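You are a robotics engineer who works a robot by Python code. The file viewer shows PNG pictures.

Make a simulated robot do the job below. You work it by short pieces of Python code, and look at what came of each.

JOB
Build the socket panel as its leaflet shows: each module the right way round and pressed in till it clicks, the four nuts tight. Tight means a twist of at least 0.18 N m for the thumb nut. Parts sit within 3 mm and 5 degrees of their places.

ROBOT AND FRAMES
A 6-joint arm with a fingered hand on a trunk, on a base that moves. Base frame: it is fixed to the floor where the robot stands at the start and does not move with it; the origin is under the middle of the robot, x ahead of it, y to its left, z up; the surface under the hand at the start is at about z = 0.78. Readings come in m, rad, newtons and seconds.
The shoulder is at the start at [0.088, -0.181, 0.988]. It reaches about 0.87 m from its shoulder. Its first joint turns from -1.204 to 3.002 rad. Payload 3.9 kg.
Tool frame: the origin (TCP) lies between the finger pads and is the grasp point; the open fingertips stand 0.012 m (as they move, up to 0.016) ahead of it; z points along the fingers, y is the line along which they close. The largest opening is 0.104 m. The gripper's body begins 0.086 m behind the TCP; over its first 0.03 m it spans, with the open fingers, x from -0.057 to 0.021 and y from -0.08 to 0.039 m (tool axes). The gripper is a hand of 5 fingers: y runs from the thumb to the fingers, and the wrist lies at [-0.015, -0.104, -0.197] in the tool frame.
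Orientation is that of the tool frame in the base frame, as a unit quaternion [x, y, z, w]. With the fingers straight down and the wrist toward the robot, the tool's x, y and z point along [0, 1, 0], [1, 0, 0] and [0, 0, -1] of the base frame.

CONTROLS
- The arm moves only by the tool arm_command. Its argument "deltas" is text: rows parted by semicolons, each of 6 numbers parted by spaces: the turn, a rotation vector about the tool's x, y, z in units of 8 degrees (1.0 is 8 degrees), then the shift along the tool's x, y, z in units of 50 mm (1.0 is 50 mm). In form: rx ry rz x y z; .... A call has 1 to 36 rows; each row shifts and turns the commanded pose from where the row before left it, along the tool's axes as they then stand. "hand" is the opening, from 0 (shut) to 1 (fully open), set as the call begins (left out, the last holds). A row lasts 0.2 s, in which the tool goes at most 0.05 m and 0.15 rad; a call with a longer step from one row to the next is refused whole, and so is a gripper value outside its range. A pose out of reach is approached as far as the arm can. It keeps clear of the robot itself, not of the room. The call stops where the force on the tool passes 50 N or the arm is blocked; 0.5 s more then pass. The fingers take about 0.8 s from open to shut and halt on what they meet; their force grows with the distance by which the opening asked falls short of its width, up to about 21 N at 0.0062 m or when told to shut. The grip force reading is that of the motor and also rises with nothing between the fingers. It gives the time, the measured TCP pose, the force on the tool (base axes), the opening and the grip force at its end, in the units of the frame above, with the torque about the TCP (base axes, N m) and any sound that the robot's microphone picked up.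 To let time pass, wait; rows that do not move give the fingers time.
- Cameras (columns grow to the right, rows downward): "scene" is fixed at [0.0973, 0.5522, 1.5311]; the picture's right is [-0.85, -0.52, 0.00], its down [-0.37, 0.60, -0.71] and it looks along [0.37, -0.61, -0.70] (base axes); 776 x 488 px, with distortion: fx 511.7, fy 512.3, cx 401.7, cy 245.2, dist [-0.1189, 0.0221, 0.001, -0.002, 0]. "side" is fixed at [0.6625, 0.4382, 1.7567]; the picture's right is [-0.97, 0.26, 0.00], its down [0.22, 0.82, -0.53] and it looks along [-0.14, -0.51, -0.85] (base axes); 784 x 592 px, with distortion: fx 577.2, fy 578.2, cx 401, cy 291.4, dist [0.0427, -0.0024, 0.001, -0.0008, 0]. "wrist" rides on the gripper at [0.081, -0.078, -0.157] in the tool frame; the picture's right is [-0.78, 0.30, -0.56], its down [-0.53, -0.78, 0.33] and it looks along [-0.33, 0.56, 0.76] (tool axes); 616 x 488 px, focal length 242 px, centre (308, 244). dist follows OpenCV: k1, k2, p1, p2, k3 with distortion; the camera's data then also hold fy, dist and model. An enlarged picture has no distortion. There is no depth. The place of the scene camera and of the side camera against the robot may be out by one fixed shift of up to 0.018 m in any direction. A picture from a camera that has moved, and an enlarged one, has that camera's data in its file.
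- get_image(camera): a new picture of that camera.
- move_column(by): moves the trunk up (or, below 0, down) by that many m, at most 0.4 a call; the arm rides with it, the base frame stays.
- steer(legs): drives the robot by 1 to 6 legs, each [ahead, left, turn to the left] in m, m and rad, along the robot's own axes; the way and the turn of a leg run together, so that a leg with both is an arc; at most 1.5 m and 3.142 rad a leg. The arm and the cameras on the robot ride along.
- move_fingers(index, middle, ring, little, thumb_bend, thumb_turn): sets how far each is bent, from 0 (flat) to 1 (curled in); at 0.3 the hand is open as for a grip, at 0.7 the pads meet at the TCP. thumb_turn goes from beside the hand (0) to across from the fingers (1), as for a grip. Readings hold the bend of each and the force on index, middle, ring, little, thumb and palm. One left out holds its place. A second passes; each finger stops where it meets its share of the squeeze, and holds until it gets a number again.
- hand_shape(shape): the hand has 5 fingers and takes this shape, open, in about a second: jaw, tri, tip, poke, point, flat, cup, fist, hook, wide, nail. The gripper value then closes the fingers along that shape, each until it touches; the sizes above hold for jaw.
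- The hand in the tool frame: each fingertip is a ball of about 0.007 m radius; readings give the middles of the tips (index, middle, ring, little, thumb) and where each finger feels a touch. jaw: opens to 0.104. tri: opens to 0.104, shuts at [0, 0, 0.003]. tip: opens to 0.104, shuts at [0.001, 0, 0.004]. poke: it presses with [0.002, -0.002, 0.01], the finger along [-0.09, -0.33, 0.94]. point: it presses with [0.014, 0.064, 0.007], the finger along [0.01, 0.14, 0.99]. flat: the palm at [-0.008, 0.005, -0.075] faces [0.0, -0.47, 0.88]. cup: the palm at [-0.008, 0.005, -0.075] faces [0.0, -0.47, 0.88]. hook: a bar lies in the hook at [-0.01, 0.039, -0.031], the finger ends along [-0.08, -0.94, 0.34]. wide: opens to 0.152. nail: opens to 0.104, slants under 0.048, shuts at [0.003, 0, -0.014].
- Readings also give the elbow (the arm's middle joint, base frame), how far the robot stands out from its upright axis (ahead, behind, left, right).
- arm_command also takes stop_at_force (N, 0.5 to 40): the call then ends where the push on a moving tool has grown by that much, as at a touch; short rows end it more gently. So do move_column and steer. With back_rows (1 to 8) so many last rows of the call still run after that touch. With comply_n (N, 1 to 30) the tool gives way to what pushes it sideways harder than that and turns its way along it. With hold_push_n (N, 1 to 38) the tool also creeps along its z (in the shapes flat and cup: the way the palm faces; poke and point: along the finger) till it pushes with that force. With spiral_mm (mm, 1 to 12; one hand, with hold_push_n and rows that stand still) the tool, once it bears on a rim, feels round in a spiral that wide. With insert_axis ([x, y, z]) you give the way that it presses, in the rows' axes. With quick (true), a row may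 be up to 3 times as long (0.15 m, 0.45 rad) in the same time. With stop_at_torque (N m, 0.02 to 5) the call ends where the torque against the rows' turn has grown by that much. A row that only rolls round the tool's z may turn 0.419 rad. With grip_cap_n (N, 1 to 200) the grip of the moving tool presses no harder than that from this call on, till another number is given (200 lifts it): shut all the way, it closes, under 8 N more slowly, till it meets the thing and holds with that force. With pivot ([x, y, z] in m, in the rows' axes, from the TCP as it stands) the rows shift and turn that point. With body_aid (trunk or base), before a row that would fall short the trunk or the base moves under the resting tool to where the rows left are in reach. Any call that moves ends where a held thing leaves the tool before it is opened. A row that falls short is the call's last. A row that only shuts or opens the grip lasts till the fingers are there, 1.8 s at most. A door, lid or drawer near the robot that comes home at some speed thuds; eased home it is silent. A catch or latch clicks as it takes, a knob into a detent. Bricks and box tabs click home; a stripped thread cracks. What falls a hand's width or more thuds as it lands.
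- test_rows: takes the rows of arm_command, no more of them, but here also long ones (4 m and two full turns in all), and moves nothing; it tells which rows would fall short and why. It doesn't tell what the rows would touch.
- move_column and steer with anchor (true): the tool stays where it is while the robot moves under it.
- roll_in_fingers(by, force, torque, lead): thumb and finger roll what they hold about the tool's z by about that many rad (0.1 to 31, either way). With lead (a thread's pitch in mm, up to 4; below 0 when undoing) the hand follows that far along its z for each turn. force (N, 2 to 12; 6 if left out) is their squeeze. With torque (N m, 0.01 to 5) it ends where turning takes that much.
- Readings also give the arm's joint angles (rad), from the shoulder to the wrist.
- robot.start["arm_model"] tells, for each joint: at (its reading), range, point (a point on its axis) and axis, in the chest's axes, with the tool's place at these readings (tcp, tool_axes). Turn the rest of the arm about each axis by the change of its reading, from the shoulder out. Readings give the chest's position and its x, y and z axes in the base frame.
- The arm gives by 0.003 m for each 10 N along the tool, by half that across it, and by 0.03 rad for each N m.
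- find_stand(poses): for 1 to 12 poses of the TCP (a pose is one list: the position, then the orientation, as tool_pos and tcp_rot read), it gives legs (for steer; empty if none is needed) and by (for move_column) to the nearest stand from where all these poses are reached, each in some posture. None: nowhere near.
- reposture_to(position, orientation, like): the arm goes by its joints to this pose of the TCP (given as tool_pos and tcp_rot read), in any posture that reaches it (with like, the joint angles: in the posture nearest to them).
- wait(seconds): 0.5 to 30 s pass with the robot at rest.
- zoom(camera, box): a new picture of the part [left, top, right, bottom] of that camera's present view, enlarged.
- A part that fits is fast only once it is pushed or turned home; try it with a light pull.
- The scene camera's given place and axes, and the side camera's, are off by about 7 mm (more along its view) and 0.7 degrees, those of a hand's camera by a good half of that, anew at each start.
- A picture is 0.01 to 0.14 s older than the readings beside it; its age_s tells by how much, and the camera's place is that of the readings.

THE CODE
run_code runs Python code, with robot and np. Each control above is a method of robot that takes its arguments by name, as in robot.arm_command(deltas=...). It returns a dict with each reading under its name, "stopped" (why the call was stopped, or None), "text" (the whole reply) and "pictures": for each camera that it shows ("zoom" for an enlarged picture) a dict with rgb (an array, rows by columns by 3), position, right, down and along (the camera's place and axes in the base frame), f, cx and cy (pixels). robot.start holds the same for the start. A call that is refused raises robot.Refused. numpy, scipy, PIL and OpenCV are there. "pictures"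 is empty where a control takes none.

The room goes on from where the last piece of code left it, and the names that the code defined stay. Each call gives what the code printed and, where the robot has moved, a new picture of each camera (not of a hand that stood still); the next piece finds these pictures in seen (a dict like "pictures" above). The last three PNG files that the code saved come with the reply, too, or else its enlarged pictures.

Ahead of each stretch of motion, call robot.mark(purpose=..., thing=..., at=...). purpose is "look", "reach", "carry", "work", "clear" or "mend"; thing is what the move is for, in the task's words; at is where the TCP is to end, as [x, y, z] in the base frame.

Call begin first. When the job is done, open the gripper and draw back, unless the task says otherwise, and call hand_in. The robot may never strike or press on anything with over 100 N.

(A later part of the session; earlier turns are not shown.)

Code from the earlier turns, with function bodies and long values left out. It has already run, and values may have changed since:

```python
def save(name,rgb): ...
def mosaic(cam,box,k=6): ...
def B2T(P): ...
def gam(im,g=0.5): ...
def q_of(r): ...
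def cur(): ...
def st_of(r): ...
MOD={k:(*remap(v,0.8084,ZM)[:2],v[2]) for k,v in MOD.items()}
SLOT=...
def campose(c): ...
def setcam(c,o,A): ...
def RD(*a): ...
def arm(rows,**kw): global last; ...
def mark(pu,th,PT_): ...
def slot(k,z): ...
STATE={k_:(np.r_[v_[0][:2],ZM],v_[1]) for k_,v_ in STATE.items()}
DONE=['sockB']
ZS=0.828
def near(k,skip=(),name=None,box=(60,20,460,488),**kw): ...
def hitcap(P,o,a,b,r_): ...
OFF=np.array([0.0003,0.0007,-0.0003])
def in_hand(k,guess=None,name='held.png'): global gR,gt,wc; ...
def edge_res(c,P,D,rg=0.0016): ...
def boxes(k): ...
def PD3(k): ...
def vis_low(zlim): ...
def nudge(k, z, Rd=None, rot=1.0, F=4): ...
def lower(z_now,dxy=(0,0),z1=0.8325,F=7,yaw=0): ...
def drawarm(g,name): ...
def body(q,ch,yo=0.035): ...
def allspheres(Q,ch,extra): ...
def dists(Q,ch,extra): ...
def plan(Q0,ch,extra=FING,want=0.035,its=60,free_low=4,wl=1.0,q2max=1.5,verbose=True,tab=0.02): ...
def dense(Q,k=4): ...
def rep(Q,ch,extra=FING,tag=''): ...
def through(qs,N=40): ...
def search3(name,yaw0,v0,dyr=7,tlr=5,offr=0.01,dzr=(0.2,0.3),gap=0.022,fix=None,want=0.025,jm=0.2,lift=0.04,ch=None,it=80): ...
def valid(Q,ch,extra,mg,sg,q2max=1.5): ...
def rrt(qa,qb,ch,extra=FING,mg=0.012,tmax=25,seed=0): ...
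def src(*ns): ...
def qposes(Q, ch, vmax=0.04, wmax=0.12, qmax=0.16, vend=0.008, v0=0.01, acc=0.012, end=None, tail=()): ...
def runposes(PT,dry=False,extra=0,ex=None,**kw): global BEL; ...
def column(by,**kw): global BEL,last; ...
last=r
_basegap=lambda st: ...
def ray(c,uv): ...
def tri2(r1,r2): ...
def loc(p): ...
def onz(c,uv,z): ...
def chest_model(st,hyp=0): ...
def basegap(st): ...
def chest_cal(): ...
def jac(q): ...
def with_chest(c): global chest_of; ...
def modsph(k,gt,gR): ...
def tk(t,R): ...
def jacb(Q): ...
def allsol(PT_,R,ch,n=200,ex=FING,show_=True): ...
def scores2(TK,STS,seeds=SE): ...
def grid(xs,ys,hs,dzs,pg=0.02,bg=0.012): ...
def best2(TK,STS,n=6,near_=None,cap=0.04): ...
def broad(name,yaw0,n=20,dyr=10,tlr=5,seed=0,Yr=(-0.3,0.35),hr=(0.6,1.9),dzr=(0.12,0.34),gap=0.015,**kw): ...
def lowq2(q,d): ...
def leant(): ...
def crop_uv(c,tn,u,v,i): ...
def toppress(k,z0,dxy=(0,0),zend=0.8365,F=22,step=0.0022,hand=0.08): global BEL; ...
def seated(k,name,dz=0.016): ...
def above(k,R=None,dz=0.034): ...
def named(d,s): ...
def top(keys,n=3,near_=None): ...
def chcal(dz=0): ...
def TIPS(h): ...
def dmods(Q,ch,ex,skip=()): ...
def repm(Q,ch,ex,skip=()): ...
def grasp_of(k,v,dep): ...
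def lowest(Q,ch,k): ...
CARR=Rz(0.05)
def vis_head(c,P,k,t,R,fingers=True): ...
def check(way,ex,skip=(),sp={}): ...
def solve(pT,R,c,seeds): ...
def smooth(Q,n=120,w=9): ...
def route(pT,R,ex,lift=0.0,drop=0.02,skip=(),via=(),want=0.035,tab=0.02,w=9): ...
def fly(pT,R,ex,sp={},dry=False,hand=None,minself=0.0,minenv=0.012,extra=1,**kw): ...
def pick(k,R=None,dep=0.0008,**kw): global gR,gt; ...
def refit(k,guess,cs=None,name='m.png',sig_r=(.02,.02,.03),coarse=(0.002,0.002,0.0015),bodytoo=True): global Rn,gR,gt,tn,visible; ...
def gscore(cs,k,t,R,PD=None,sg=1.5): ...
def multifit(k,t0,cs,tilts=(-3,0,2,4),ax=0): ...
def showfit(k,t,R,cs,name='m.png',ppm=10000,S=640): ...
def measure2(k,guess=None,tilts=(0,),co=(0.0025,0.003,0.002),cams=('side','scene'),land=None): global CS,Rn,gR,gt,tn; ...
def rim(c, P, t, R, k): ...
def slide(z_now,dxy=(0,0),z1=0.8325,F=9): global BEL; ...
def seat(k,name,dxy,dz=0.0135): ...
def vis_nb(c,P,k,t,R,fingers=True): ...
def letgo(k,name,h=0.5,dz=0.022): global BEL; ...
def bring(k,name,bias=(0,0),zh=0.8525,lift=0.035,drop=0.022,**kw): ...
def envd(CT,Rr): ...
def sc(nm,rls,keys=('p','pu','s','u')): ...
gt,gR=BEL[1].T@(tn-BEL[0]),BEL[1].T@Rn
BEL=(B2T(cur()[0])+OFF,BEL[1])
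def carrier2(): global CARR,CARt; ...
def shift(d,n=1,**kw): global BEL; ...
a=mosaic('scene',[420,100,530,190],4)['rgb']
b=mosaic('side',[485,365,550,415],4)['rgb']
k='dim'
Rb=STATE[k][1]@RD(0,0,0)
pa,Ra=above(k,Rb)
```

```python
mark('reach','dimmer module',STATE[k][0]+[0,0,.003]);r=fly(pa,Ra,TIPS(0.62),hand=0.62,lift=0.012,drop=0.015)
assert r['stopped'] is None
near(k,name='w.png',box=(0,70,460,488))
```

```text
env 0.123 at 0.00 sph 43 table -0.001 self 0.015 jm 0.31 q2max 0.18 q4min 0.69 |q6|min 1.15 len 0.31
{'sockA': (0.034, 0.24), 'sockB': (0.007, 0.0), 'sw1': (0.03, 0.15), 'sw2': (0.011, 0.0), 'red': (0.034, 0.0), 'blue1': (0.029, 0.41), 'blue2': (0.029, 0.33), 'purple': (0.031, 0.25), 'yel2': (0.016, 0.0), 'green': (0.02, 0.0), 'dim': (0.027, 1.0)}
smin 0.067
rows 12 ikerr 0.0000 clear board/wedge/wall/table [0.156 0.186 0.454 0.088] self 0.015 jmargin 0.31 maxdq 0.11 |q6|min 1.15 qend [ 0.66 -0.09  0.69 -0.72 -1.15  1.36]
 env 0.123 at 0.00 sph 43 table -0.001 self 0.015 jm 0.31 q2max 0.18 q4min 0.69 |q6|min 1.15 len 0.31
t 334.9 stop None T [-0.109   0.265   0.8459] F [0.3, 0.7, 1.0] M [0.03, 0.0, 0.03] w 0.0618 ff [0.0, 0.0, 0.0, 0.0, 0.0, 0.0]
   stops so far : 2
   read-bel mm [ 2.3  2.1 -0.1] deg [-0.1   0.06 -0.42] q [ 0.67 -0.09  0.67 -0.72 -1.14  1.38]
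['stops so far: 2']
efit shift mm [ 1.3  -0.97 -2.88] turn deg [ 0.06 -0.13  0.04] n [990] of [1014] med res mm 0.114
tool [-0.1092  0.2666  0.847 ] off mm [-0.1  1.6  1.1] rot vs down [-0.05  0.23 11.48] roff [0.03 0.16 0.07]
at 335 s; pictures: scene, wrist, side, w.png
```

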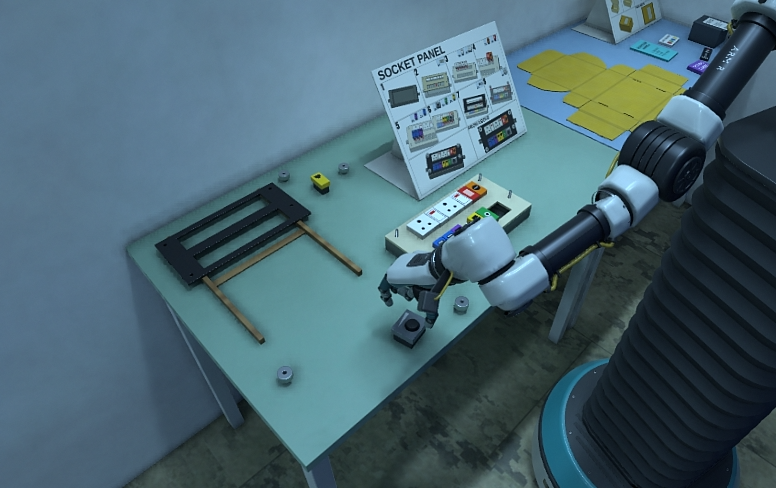

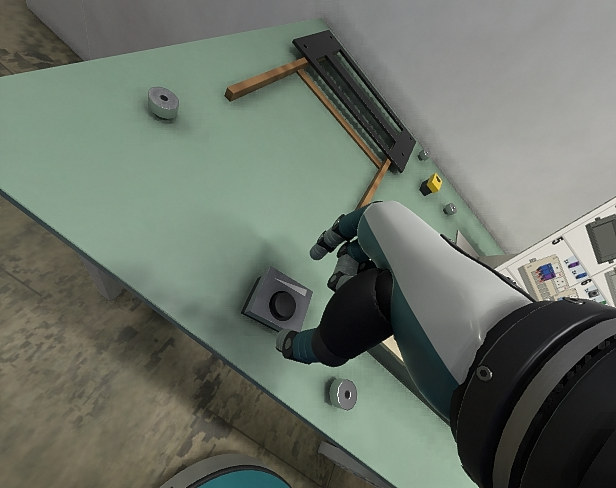

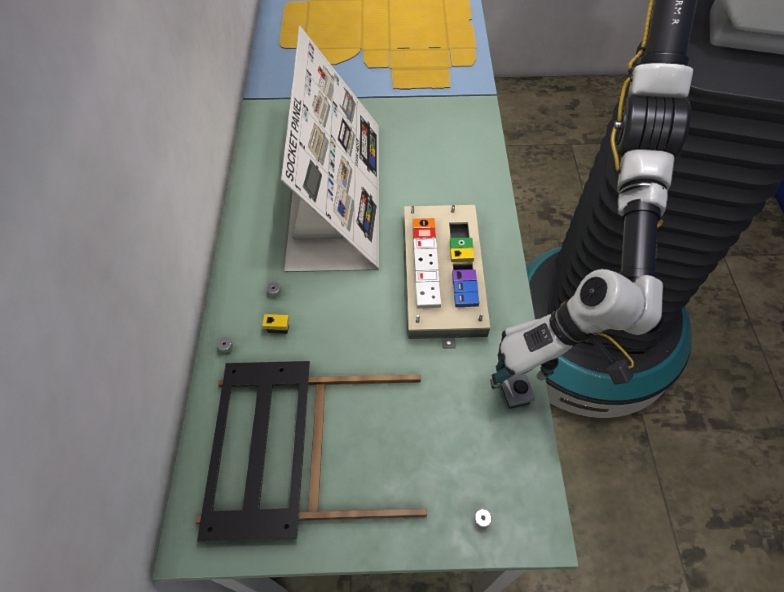

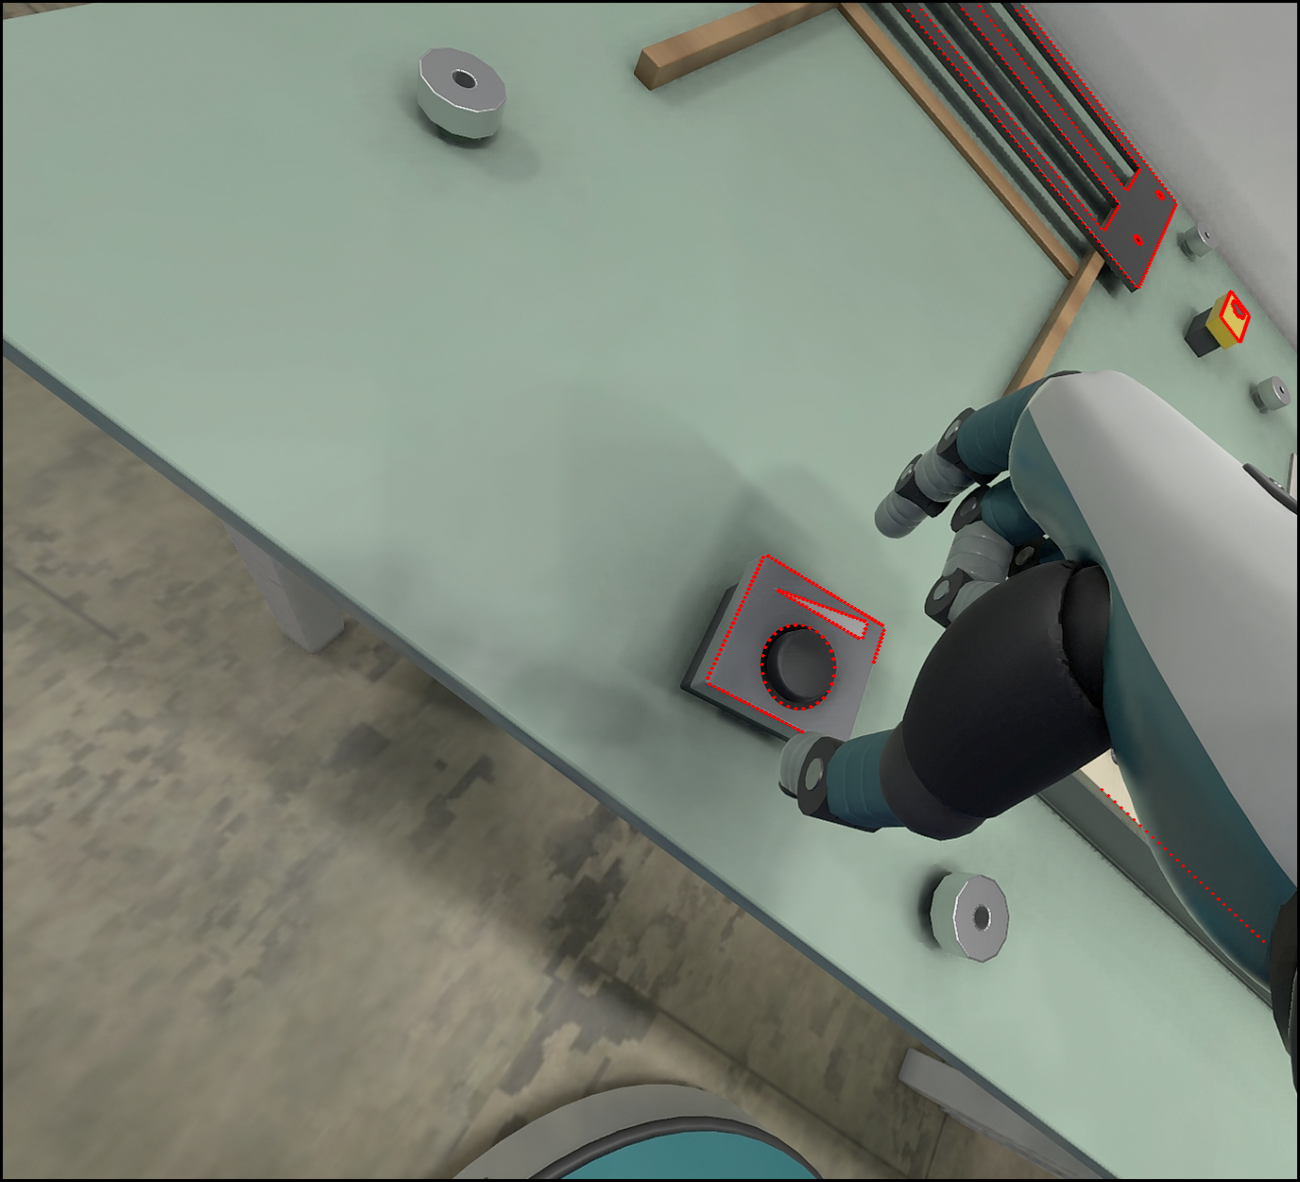

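```python
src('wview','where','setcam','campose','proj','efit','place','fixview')
NV=[setcam(mosaic('wrist',b,6),*campose(wc)) for b in ([120,70,215,145],[295,355,390,430])]
save('a.png',np.hstack([v['rgb'][:480,:600] for v in NV]))
```

```text
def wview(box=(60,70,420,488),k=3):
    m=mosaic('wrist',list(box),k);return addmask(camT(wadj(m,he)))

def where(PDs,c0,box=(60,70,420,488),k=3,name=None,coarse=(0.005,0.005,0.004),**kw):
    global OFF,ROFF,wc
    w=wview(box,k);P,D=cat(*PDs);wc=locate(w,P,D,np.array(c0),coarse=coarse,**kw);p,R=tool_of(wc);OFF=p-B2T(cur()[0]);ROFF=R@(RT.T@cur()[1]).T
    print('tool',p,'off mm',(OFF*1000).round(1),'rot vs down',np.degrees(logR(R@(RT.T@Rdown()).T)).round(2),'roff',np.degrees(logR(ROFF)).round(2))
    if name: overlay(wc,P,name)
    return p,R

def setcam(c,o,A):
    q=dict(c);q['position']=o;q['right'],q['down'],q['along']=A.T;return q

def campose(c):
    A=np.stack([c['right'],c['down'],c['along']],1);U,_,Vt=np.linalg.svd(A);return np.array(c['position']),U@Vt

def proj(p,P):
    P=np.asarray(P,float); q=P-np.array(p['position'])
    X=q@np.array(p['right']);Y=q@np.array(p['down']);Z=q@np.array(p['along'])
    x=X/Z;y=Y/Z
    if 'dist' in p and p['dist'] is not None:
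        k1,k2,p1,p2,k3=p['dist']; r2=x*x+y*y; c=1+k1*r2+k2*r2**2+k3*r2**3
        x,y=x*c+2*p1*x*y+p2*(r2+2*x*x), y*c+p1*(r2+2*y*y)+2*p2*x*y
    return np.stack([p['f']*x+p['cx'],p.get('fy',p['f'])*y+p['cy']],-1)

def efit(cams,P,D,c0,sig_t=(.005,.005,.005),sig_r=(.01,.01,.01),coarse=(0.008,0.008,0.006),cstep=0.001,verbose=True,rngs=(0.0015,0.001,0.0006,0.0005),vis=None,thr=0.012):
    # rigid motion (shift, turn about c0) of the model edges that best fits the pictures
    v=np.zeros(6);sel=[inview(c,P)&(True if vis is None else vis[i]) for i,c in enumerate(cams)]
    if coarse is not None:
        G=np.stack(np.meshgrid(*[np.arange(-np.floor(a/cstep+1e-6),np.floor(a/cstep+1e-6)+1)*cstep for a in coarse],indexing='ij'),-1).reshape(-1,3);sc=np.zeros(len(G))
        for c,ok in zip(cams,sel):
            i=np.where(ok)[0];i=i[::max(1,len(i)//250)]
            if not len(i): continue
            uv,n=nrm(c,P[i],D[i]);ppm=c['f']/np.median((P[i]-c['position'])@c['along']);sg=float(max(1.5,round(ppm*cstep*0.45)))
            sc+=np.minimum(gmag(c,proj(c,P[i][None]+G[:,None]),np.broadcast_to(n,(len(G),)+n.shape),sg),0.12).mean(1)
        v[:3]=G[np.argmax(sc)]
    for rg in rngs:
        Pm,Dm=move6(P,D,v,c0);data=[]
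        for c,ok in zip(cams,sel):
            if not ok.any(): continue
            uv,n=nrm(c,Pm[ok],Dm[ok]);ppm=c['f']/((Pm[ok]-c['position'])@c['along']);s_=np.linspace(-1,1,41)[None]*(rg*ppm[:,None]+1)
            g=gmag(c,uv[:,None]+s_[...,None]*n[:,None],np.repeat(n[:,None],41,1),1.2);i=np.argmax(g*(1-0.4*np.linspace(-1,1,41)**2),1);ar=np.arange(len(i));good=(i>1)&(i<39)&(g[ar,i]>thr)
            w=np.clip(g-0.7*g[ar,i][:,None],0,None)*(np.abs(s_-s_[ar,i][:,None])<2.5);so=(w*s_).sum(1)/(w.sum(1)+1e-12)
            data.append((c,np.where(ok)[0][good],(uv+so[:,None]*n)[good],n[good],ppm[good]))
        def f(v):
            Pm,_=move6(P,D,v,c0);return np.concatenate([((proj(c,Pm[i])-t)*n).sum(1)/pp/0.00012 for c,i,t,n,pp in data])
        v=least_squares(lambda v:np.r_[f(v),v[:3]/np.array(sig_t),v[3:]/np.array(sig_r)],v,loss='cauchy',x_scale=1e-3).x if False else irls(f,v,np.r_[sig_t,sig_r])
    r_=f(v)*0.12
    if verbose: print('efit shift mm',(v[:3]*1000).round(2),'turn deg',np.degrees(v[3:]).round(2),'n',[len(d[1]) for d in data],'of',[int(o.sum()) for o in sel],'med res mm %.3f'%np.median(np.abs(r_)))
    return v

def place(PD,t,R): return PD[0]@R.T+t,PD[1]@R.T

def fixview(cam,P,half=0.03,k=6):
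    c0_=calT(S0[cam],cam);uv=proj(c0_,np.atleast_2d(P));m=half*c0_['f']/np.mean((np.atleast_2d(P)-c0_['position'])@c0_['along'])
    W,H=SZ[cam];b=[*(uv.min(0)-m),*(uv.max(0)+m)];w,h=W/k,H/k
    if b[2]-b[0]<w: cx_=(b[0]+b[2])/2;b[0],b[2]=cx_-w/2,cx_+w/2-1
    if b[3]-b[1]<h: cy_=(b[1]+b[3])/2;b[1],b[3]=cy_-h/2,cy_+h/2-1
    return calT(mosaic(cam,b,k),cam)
at 335 s; pictures: a.png
```

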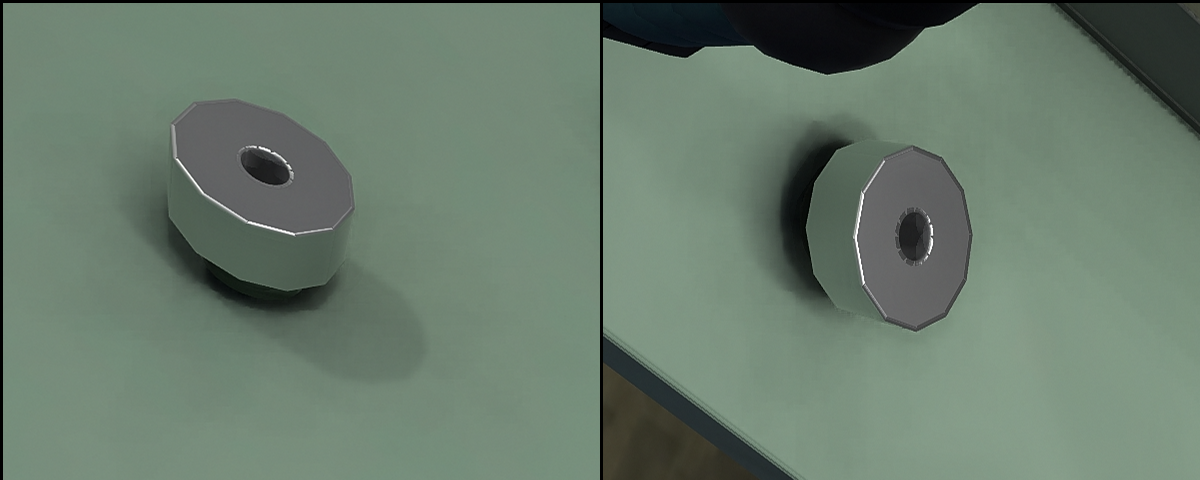

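```python
pick(k,R=Rb,dep=0.0009);print(gt)
bring(k,'dimmer module',bias=(0,-0.002),zh=0.8535,lift=0.055,drop=0.028)
```

```text
rows 4 ikerr 0.0000 clear board/wedge/wall/table [0.303 0.371 0.523 0.056] self 0.064 jmargin 0.32 maxdq 0.06 |q6|min 1.00 qend [ 0.73 -0.08  0.43 -0.77 -1.    1.5 ]
t 336.7 stop None T [-0.1109  0.2631  0.8108] F [-0.3, -0.1, 0.4] M [0.01, 0.01, 0.01] w 0.0618 ff [0.0, 0.0, 0.0, 0.0, 0.0, 0.0]
   stops so far : 2
   read-bel mm [-0.3 -0.1 -1.3] deg [-0.04  0.16  0.23]
t 338.5 stop None T [-0.111   0.2629  0.8106] F [-0.1, -0.4, 0.9] M [-0.02, 0.0, -0.01] w 0.0362 ff [19.3, 0.0, 0.0, 0.0, 19.2, 0.1]
   mean force : [-0.02, -0.05, -0.14]
   touch : [[-0.0012, 0.0219, 0.0047], None, None, None, [0.0, -0.0238, 0.0027]]
   stops so far : 2
   tips [[-0.0009, 0.0247, 0.0037], [-0.0077, -0.0032, -0.0529], [-0.0002, -0.0282, 0.0027]] gripF 20.9
[0.     0.     0.0027]
 env 0.136 at 1.00 sph 43 table -0.041 self 0.015 jm 0.31 q2max 0.47 q4min 0.49 |q6|min 1.03 len 0.44
{'sw2': (0.028, 1.0), 'red': (0.018, 1.0), 'orange': (0.018, 1.0), 'blue1': (0.028, 0.52), 'blue2': (0.029, 0.57), 'purple': (0.029, 0.63), 'yel2': (0.029, 1.0), 'green': (0.003, 1.0)}
smin 0.046
rows 16 ikerr 0.0000 clear board/wedge/wall/table [0.153 0.163 0.454 0.067] self 0.015 jmargin 0.31 maxdq 0.19 |q6|min 1.07 qend [-0.35  0.43  1.92 -0.24 -1.46  1.48]
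 env 0.136 at 0.98 sph 43 table -0.041 self 0.015 jm 0.31 q2max 0.46 q4min 0.49 |q6|min 1.03 len 0.44
t 342.8 stop None T [-0.0364 -0.0824  0.8547] F [-1.1, -0.6, -0.9] M [0.02, -0.01, 0.02] w 0.0355 ff [19.7, 0.0, 0.0, 0.0, 19.7, 0.0]
   touch : [[0.0, 0.0222, 0.0045], None, None, None, [-0.0023, -0.022, 0.0024]]
   stops so far : 2
   read-bel mm [-0.8 -1.3 -0.4] deg [ 0.34 -0.12 -0.13] q [-0.35  0.41  1.92 -0.26 -1.46  1.48]
['stops so far: 2']
efit shift mm [-0.54 -0.68  0.2 ] turn deg [-0.22  0.02 -0.  ] n [1883] of [2042] med res mm 0.145
tool [-0.0363 -0.0819  0.8538] off mm [ 0.1  0.6 -0.9] rot vs down [ 0.58 -0.26  0.  ] roff [ 0.24 -0.14  0.12]
efit shift mm [0.31 0.84 2.19] turn deg [-1.68  0.16  0.09] n [203, 206, 171] of [213, 211, 184] med res mm 0.129
module z 0.8533 off slot mm [-0.33 -3.48] bottom [-0.28 -4.06] deg [-1.1  -0.1   0.09] gt [0.0009 0.0003 0.0005]
at 343 s; pictures: scene, wrist, side, m.png
```

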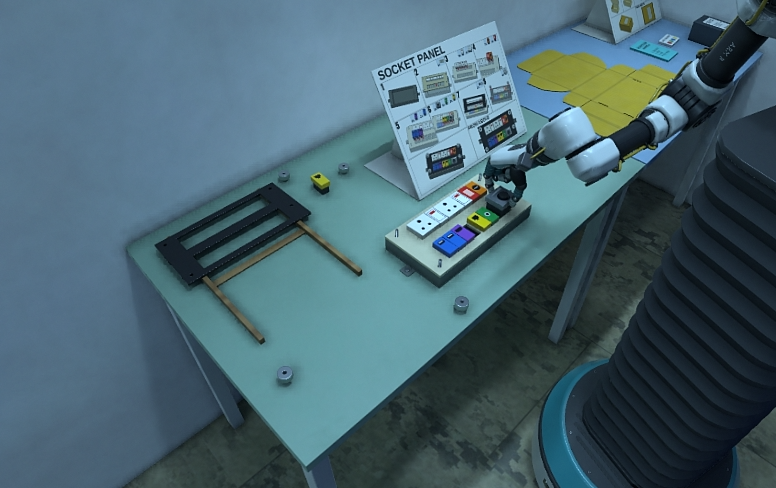

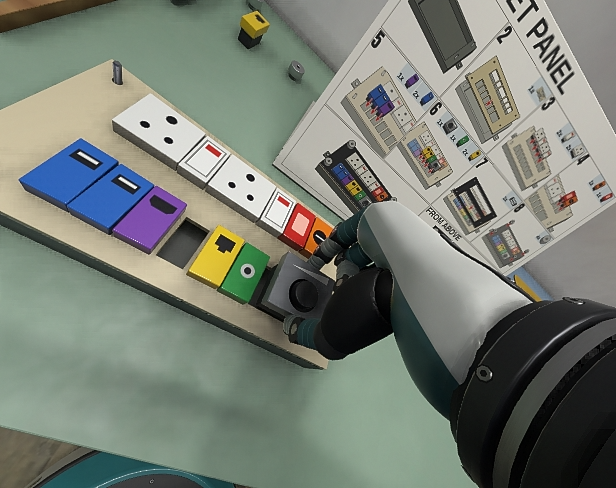

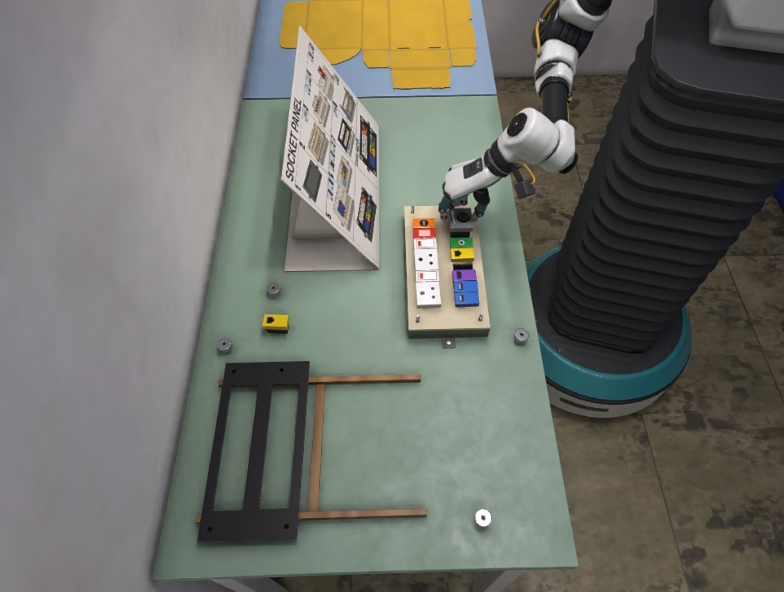

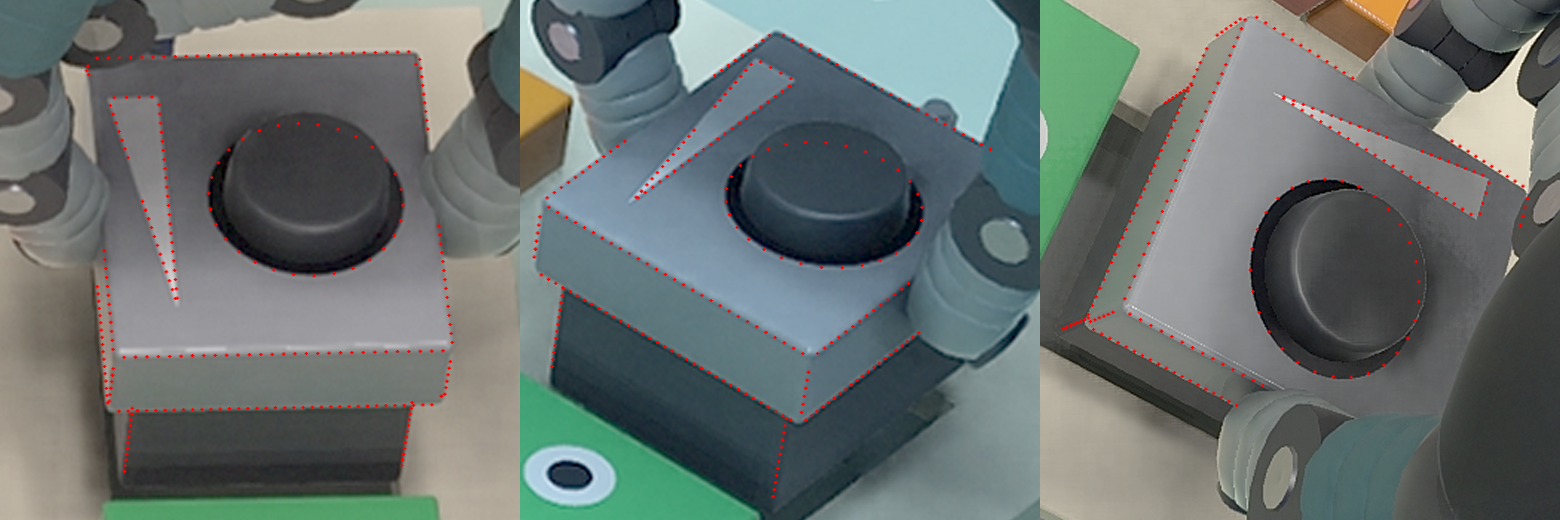

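```python
r=nudge(k,0.8495,F=5);leant();measure2(k)
```

```text
rows 2 ikerr 0.0000 clear board/wedge/wall/table [0.151 0.16  0.454 0.093] self 0.108 jmargin 0.58 maxdq 0.01 |q6|min 1.42 qend [-0.34  0.42  1.9  -0.25 -1.42  1.49]
t 343.7 stop None T [-0.0361 -0.0787  0.8514] F [0.3, 0.8, 0.3] M [0.01, -0.01, 0.01] w 0.0355 ff [19.8, 0.1, 0.0, 0.1, 19.9, 0.0]
   touch : [[-0.0009, 0.0215, 0.0035], None, None, None, [-0.0021, -0.0231, 0.0027]]
   stops so far : 2
   read-bel mm [-0.   0.3  0.5] deg [-0.66 -0.2  -0.03]
['stops so far: 2']
efit shift mm [0.38 0.92 0.65] turn deg [-0.15 -0.02 -0.05] n [1879] of [2029] med res mm 0.146
tool [-0.0355 -0.0782  0.8507] off mm [ 0.5  0.4 -0.7] rot vs down [ 1.35 -0.22 -0.  ] roff [0.33 0.15 0.12]
efit shift mm [ 0.01  0.   -0.17] turn deg [-0.16 -0.08 -0.01] n [204, 200, 176] of [212, 207, 184] med res mm 0.100
module z 0.8500 off slot mm [0.41 0.19] bottom [ 0.48 -0.07] deg [-0.49 -0.13  0.08] gt [0.0009 0.0003 0.0007]
at 344 s; pictures: scene, wrist, side, m.png
```

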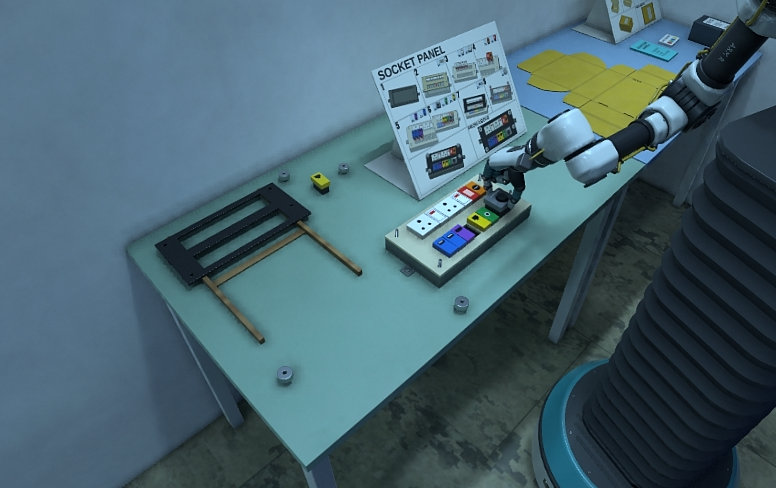

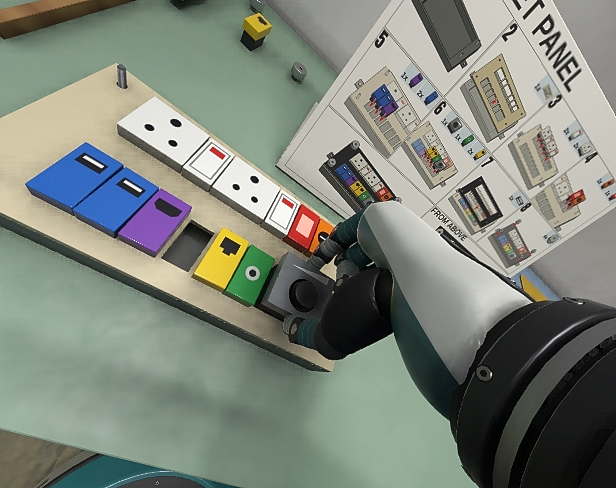

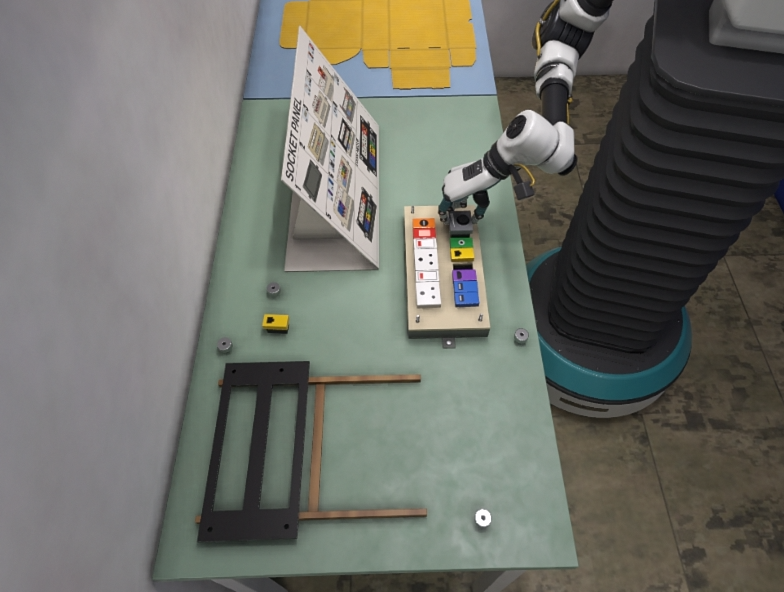

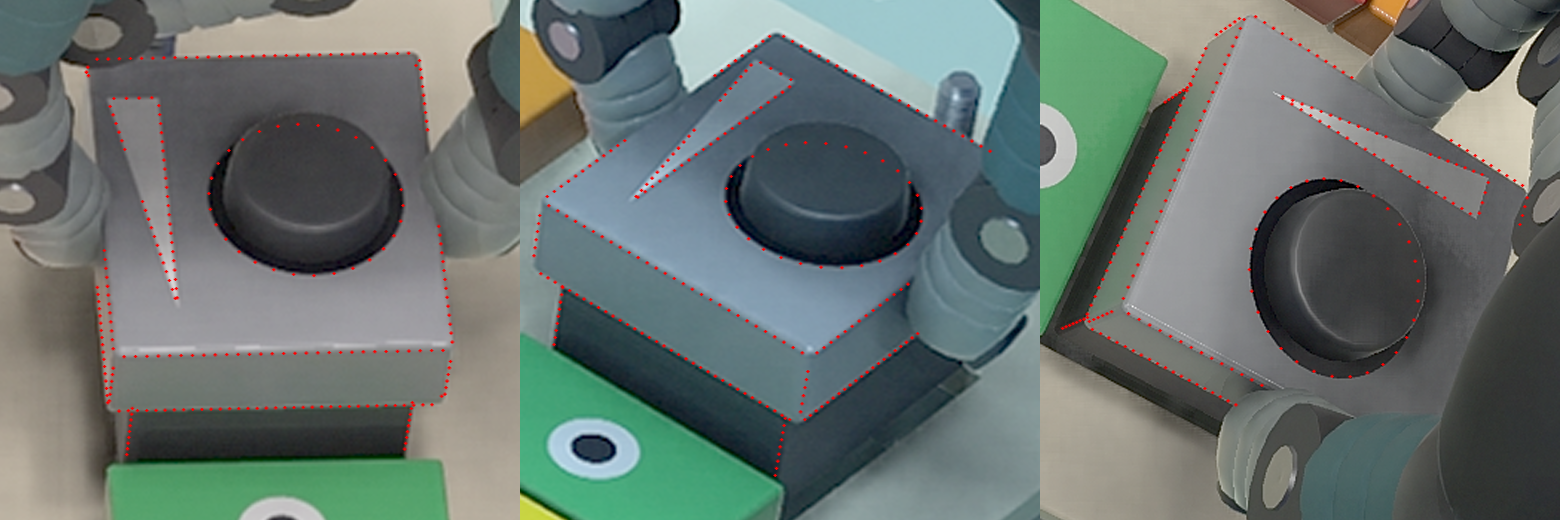

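```python
h=seat(k,'dimmer module',(-0.0003,0.0),dz=0.0145);print(h)
```

```text
t 345.6 stop None T [-0.0374 -0.0792  0.8343] F [-0.5, 0.6, -0.5] M [0.0, -0.02, 0.0] w 0.0355 ff [19.7, 0.0, 0.1, 0.1, 19.9, 0.1]
   touch : [[-0.0006, 0.0223, 0.0042], None, None, None, [-0.0024, -0.0231, 0.0036]]
   stops so far : 2
['stops so far: 2']
t 348.3 stop None T [-0.0348 -0.0774  0.8293] F [-2.9, -4.5, 10.6] M [-0.02, -0.05, -0.11] w 0.0368 ff [25.5, 0.0, 0.0, 0.0, 26.1, 0.1]
   touch : [[0.0003, 0.0231, 0.0064], None, None, None, [-0.0009, -0.0256, 0.0037]]
   heard : snap
   stops so far : 2
['heard: snap', 'stops so far: 2']
efit shift mm [1.23 0.16 0.04] turn deg [-0.25 -0.09  0.03] n [1731] of [1908] med res mm 0.136
tool [-0.0352 -0.0777  0.8287] off mm [-0.4 -0.3 -0.6] rot vs down [ 1.38 -0.43 -0.17] roff [0.26 0.01 0.12]
efit shift mm [-0.17  0.2   0.18] turn deg [-0.21  0.32  0.06] n [137, 137, 120] of [147, 142, 124] med res mm 0.097
module z 0.8284 off slot mm [-0.17  0.2 ] bottom [-0.33  0.09] deg [-0.21  0.32  0.06] gt [ 0.0004 -0.0006  0.0003]
snap
at 348 s; pictures: scene, wrist, side, m.png
```

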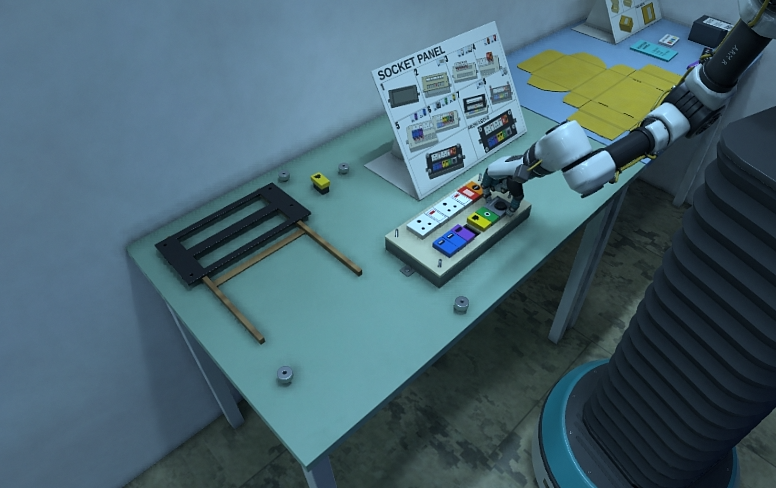

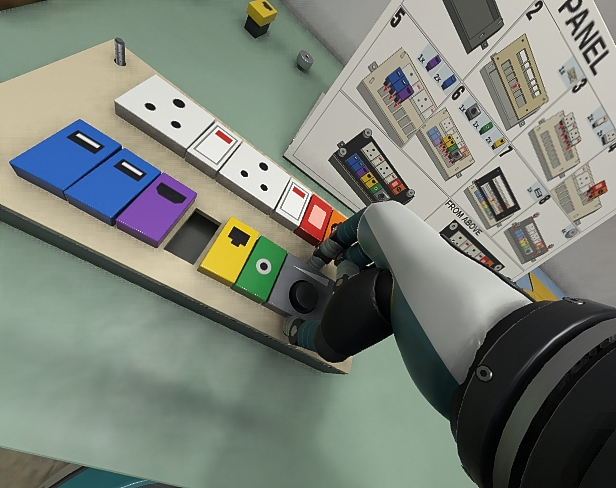

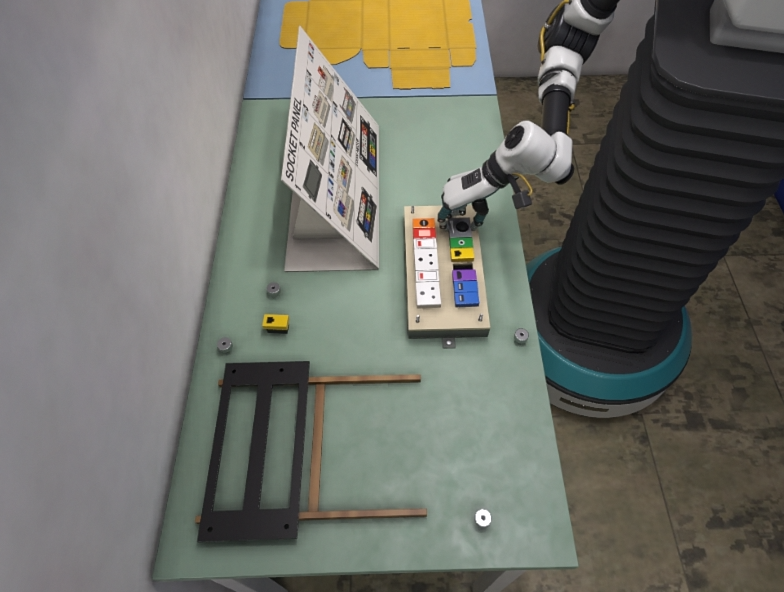

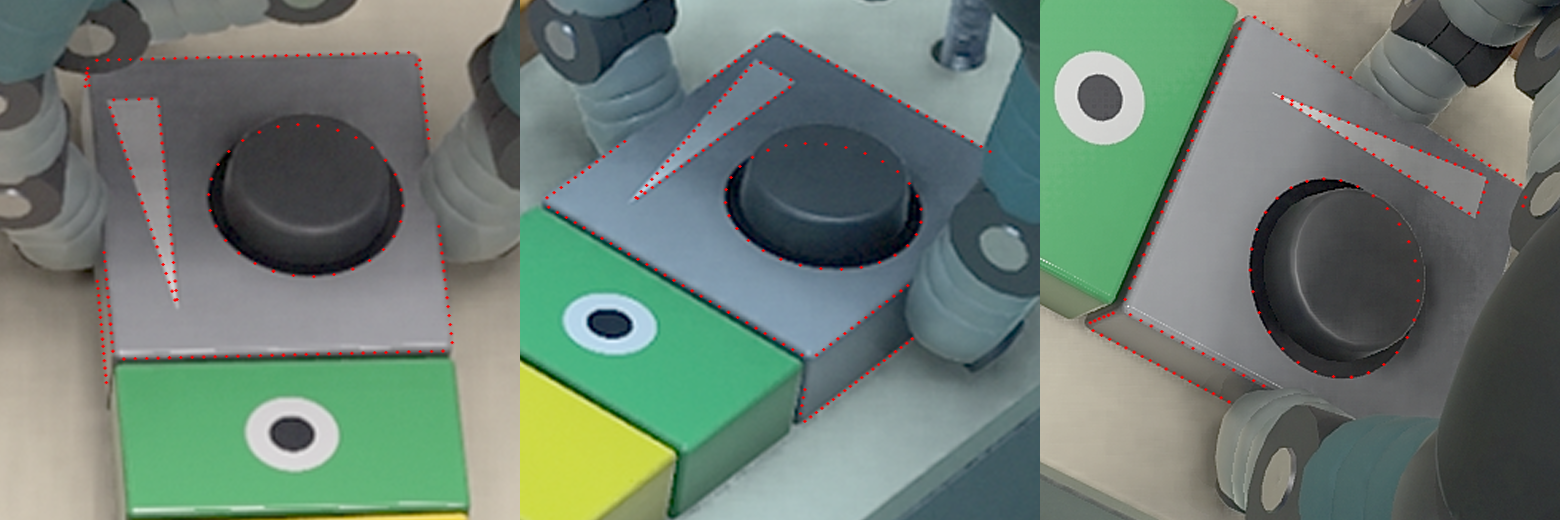

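```python
DONE.append(k);STATE[k]=(slot(k,ZS),CARR);mark('clear','dimmer module',BEL[0]+[0,0,0.035])
d=BEL[1].T@np.array([0,0,1.])/0.05
r=arm([np.r_[0,0,0,d*x] for x in(0.003,0.001,0.005,0.010,0.012,0.010)],hand=0.52);BEL=(B2T(cur()[0])+OFF,BEL[1]);leant();print(BEL[0],st_of(last),q_of(last))
```

```text
t 349.9 stop None T [-0.0369 -0.078   0.8672] F [0.6, 0.8, 0.3] M [-0.02, -0.01, -0.01] w 0.0539 ff [0.1, 0.0, 0.1, 0.1, 0.0, 0.0]
   stops so far : 2
['stops so far: 2']
[-0.0374 -0.0782  0.8666] [-0.5269 -0.2355  1.2869  0.334 ] [-0.349  0.433  1.96  -0.241 -1.487  1.48 ]
at 350 s; pictures: scene, wrist, side
```

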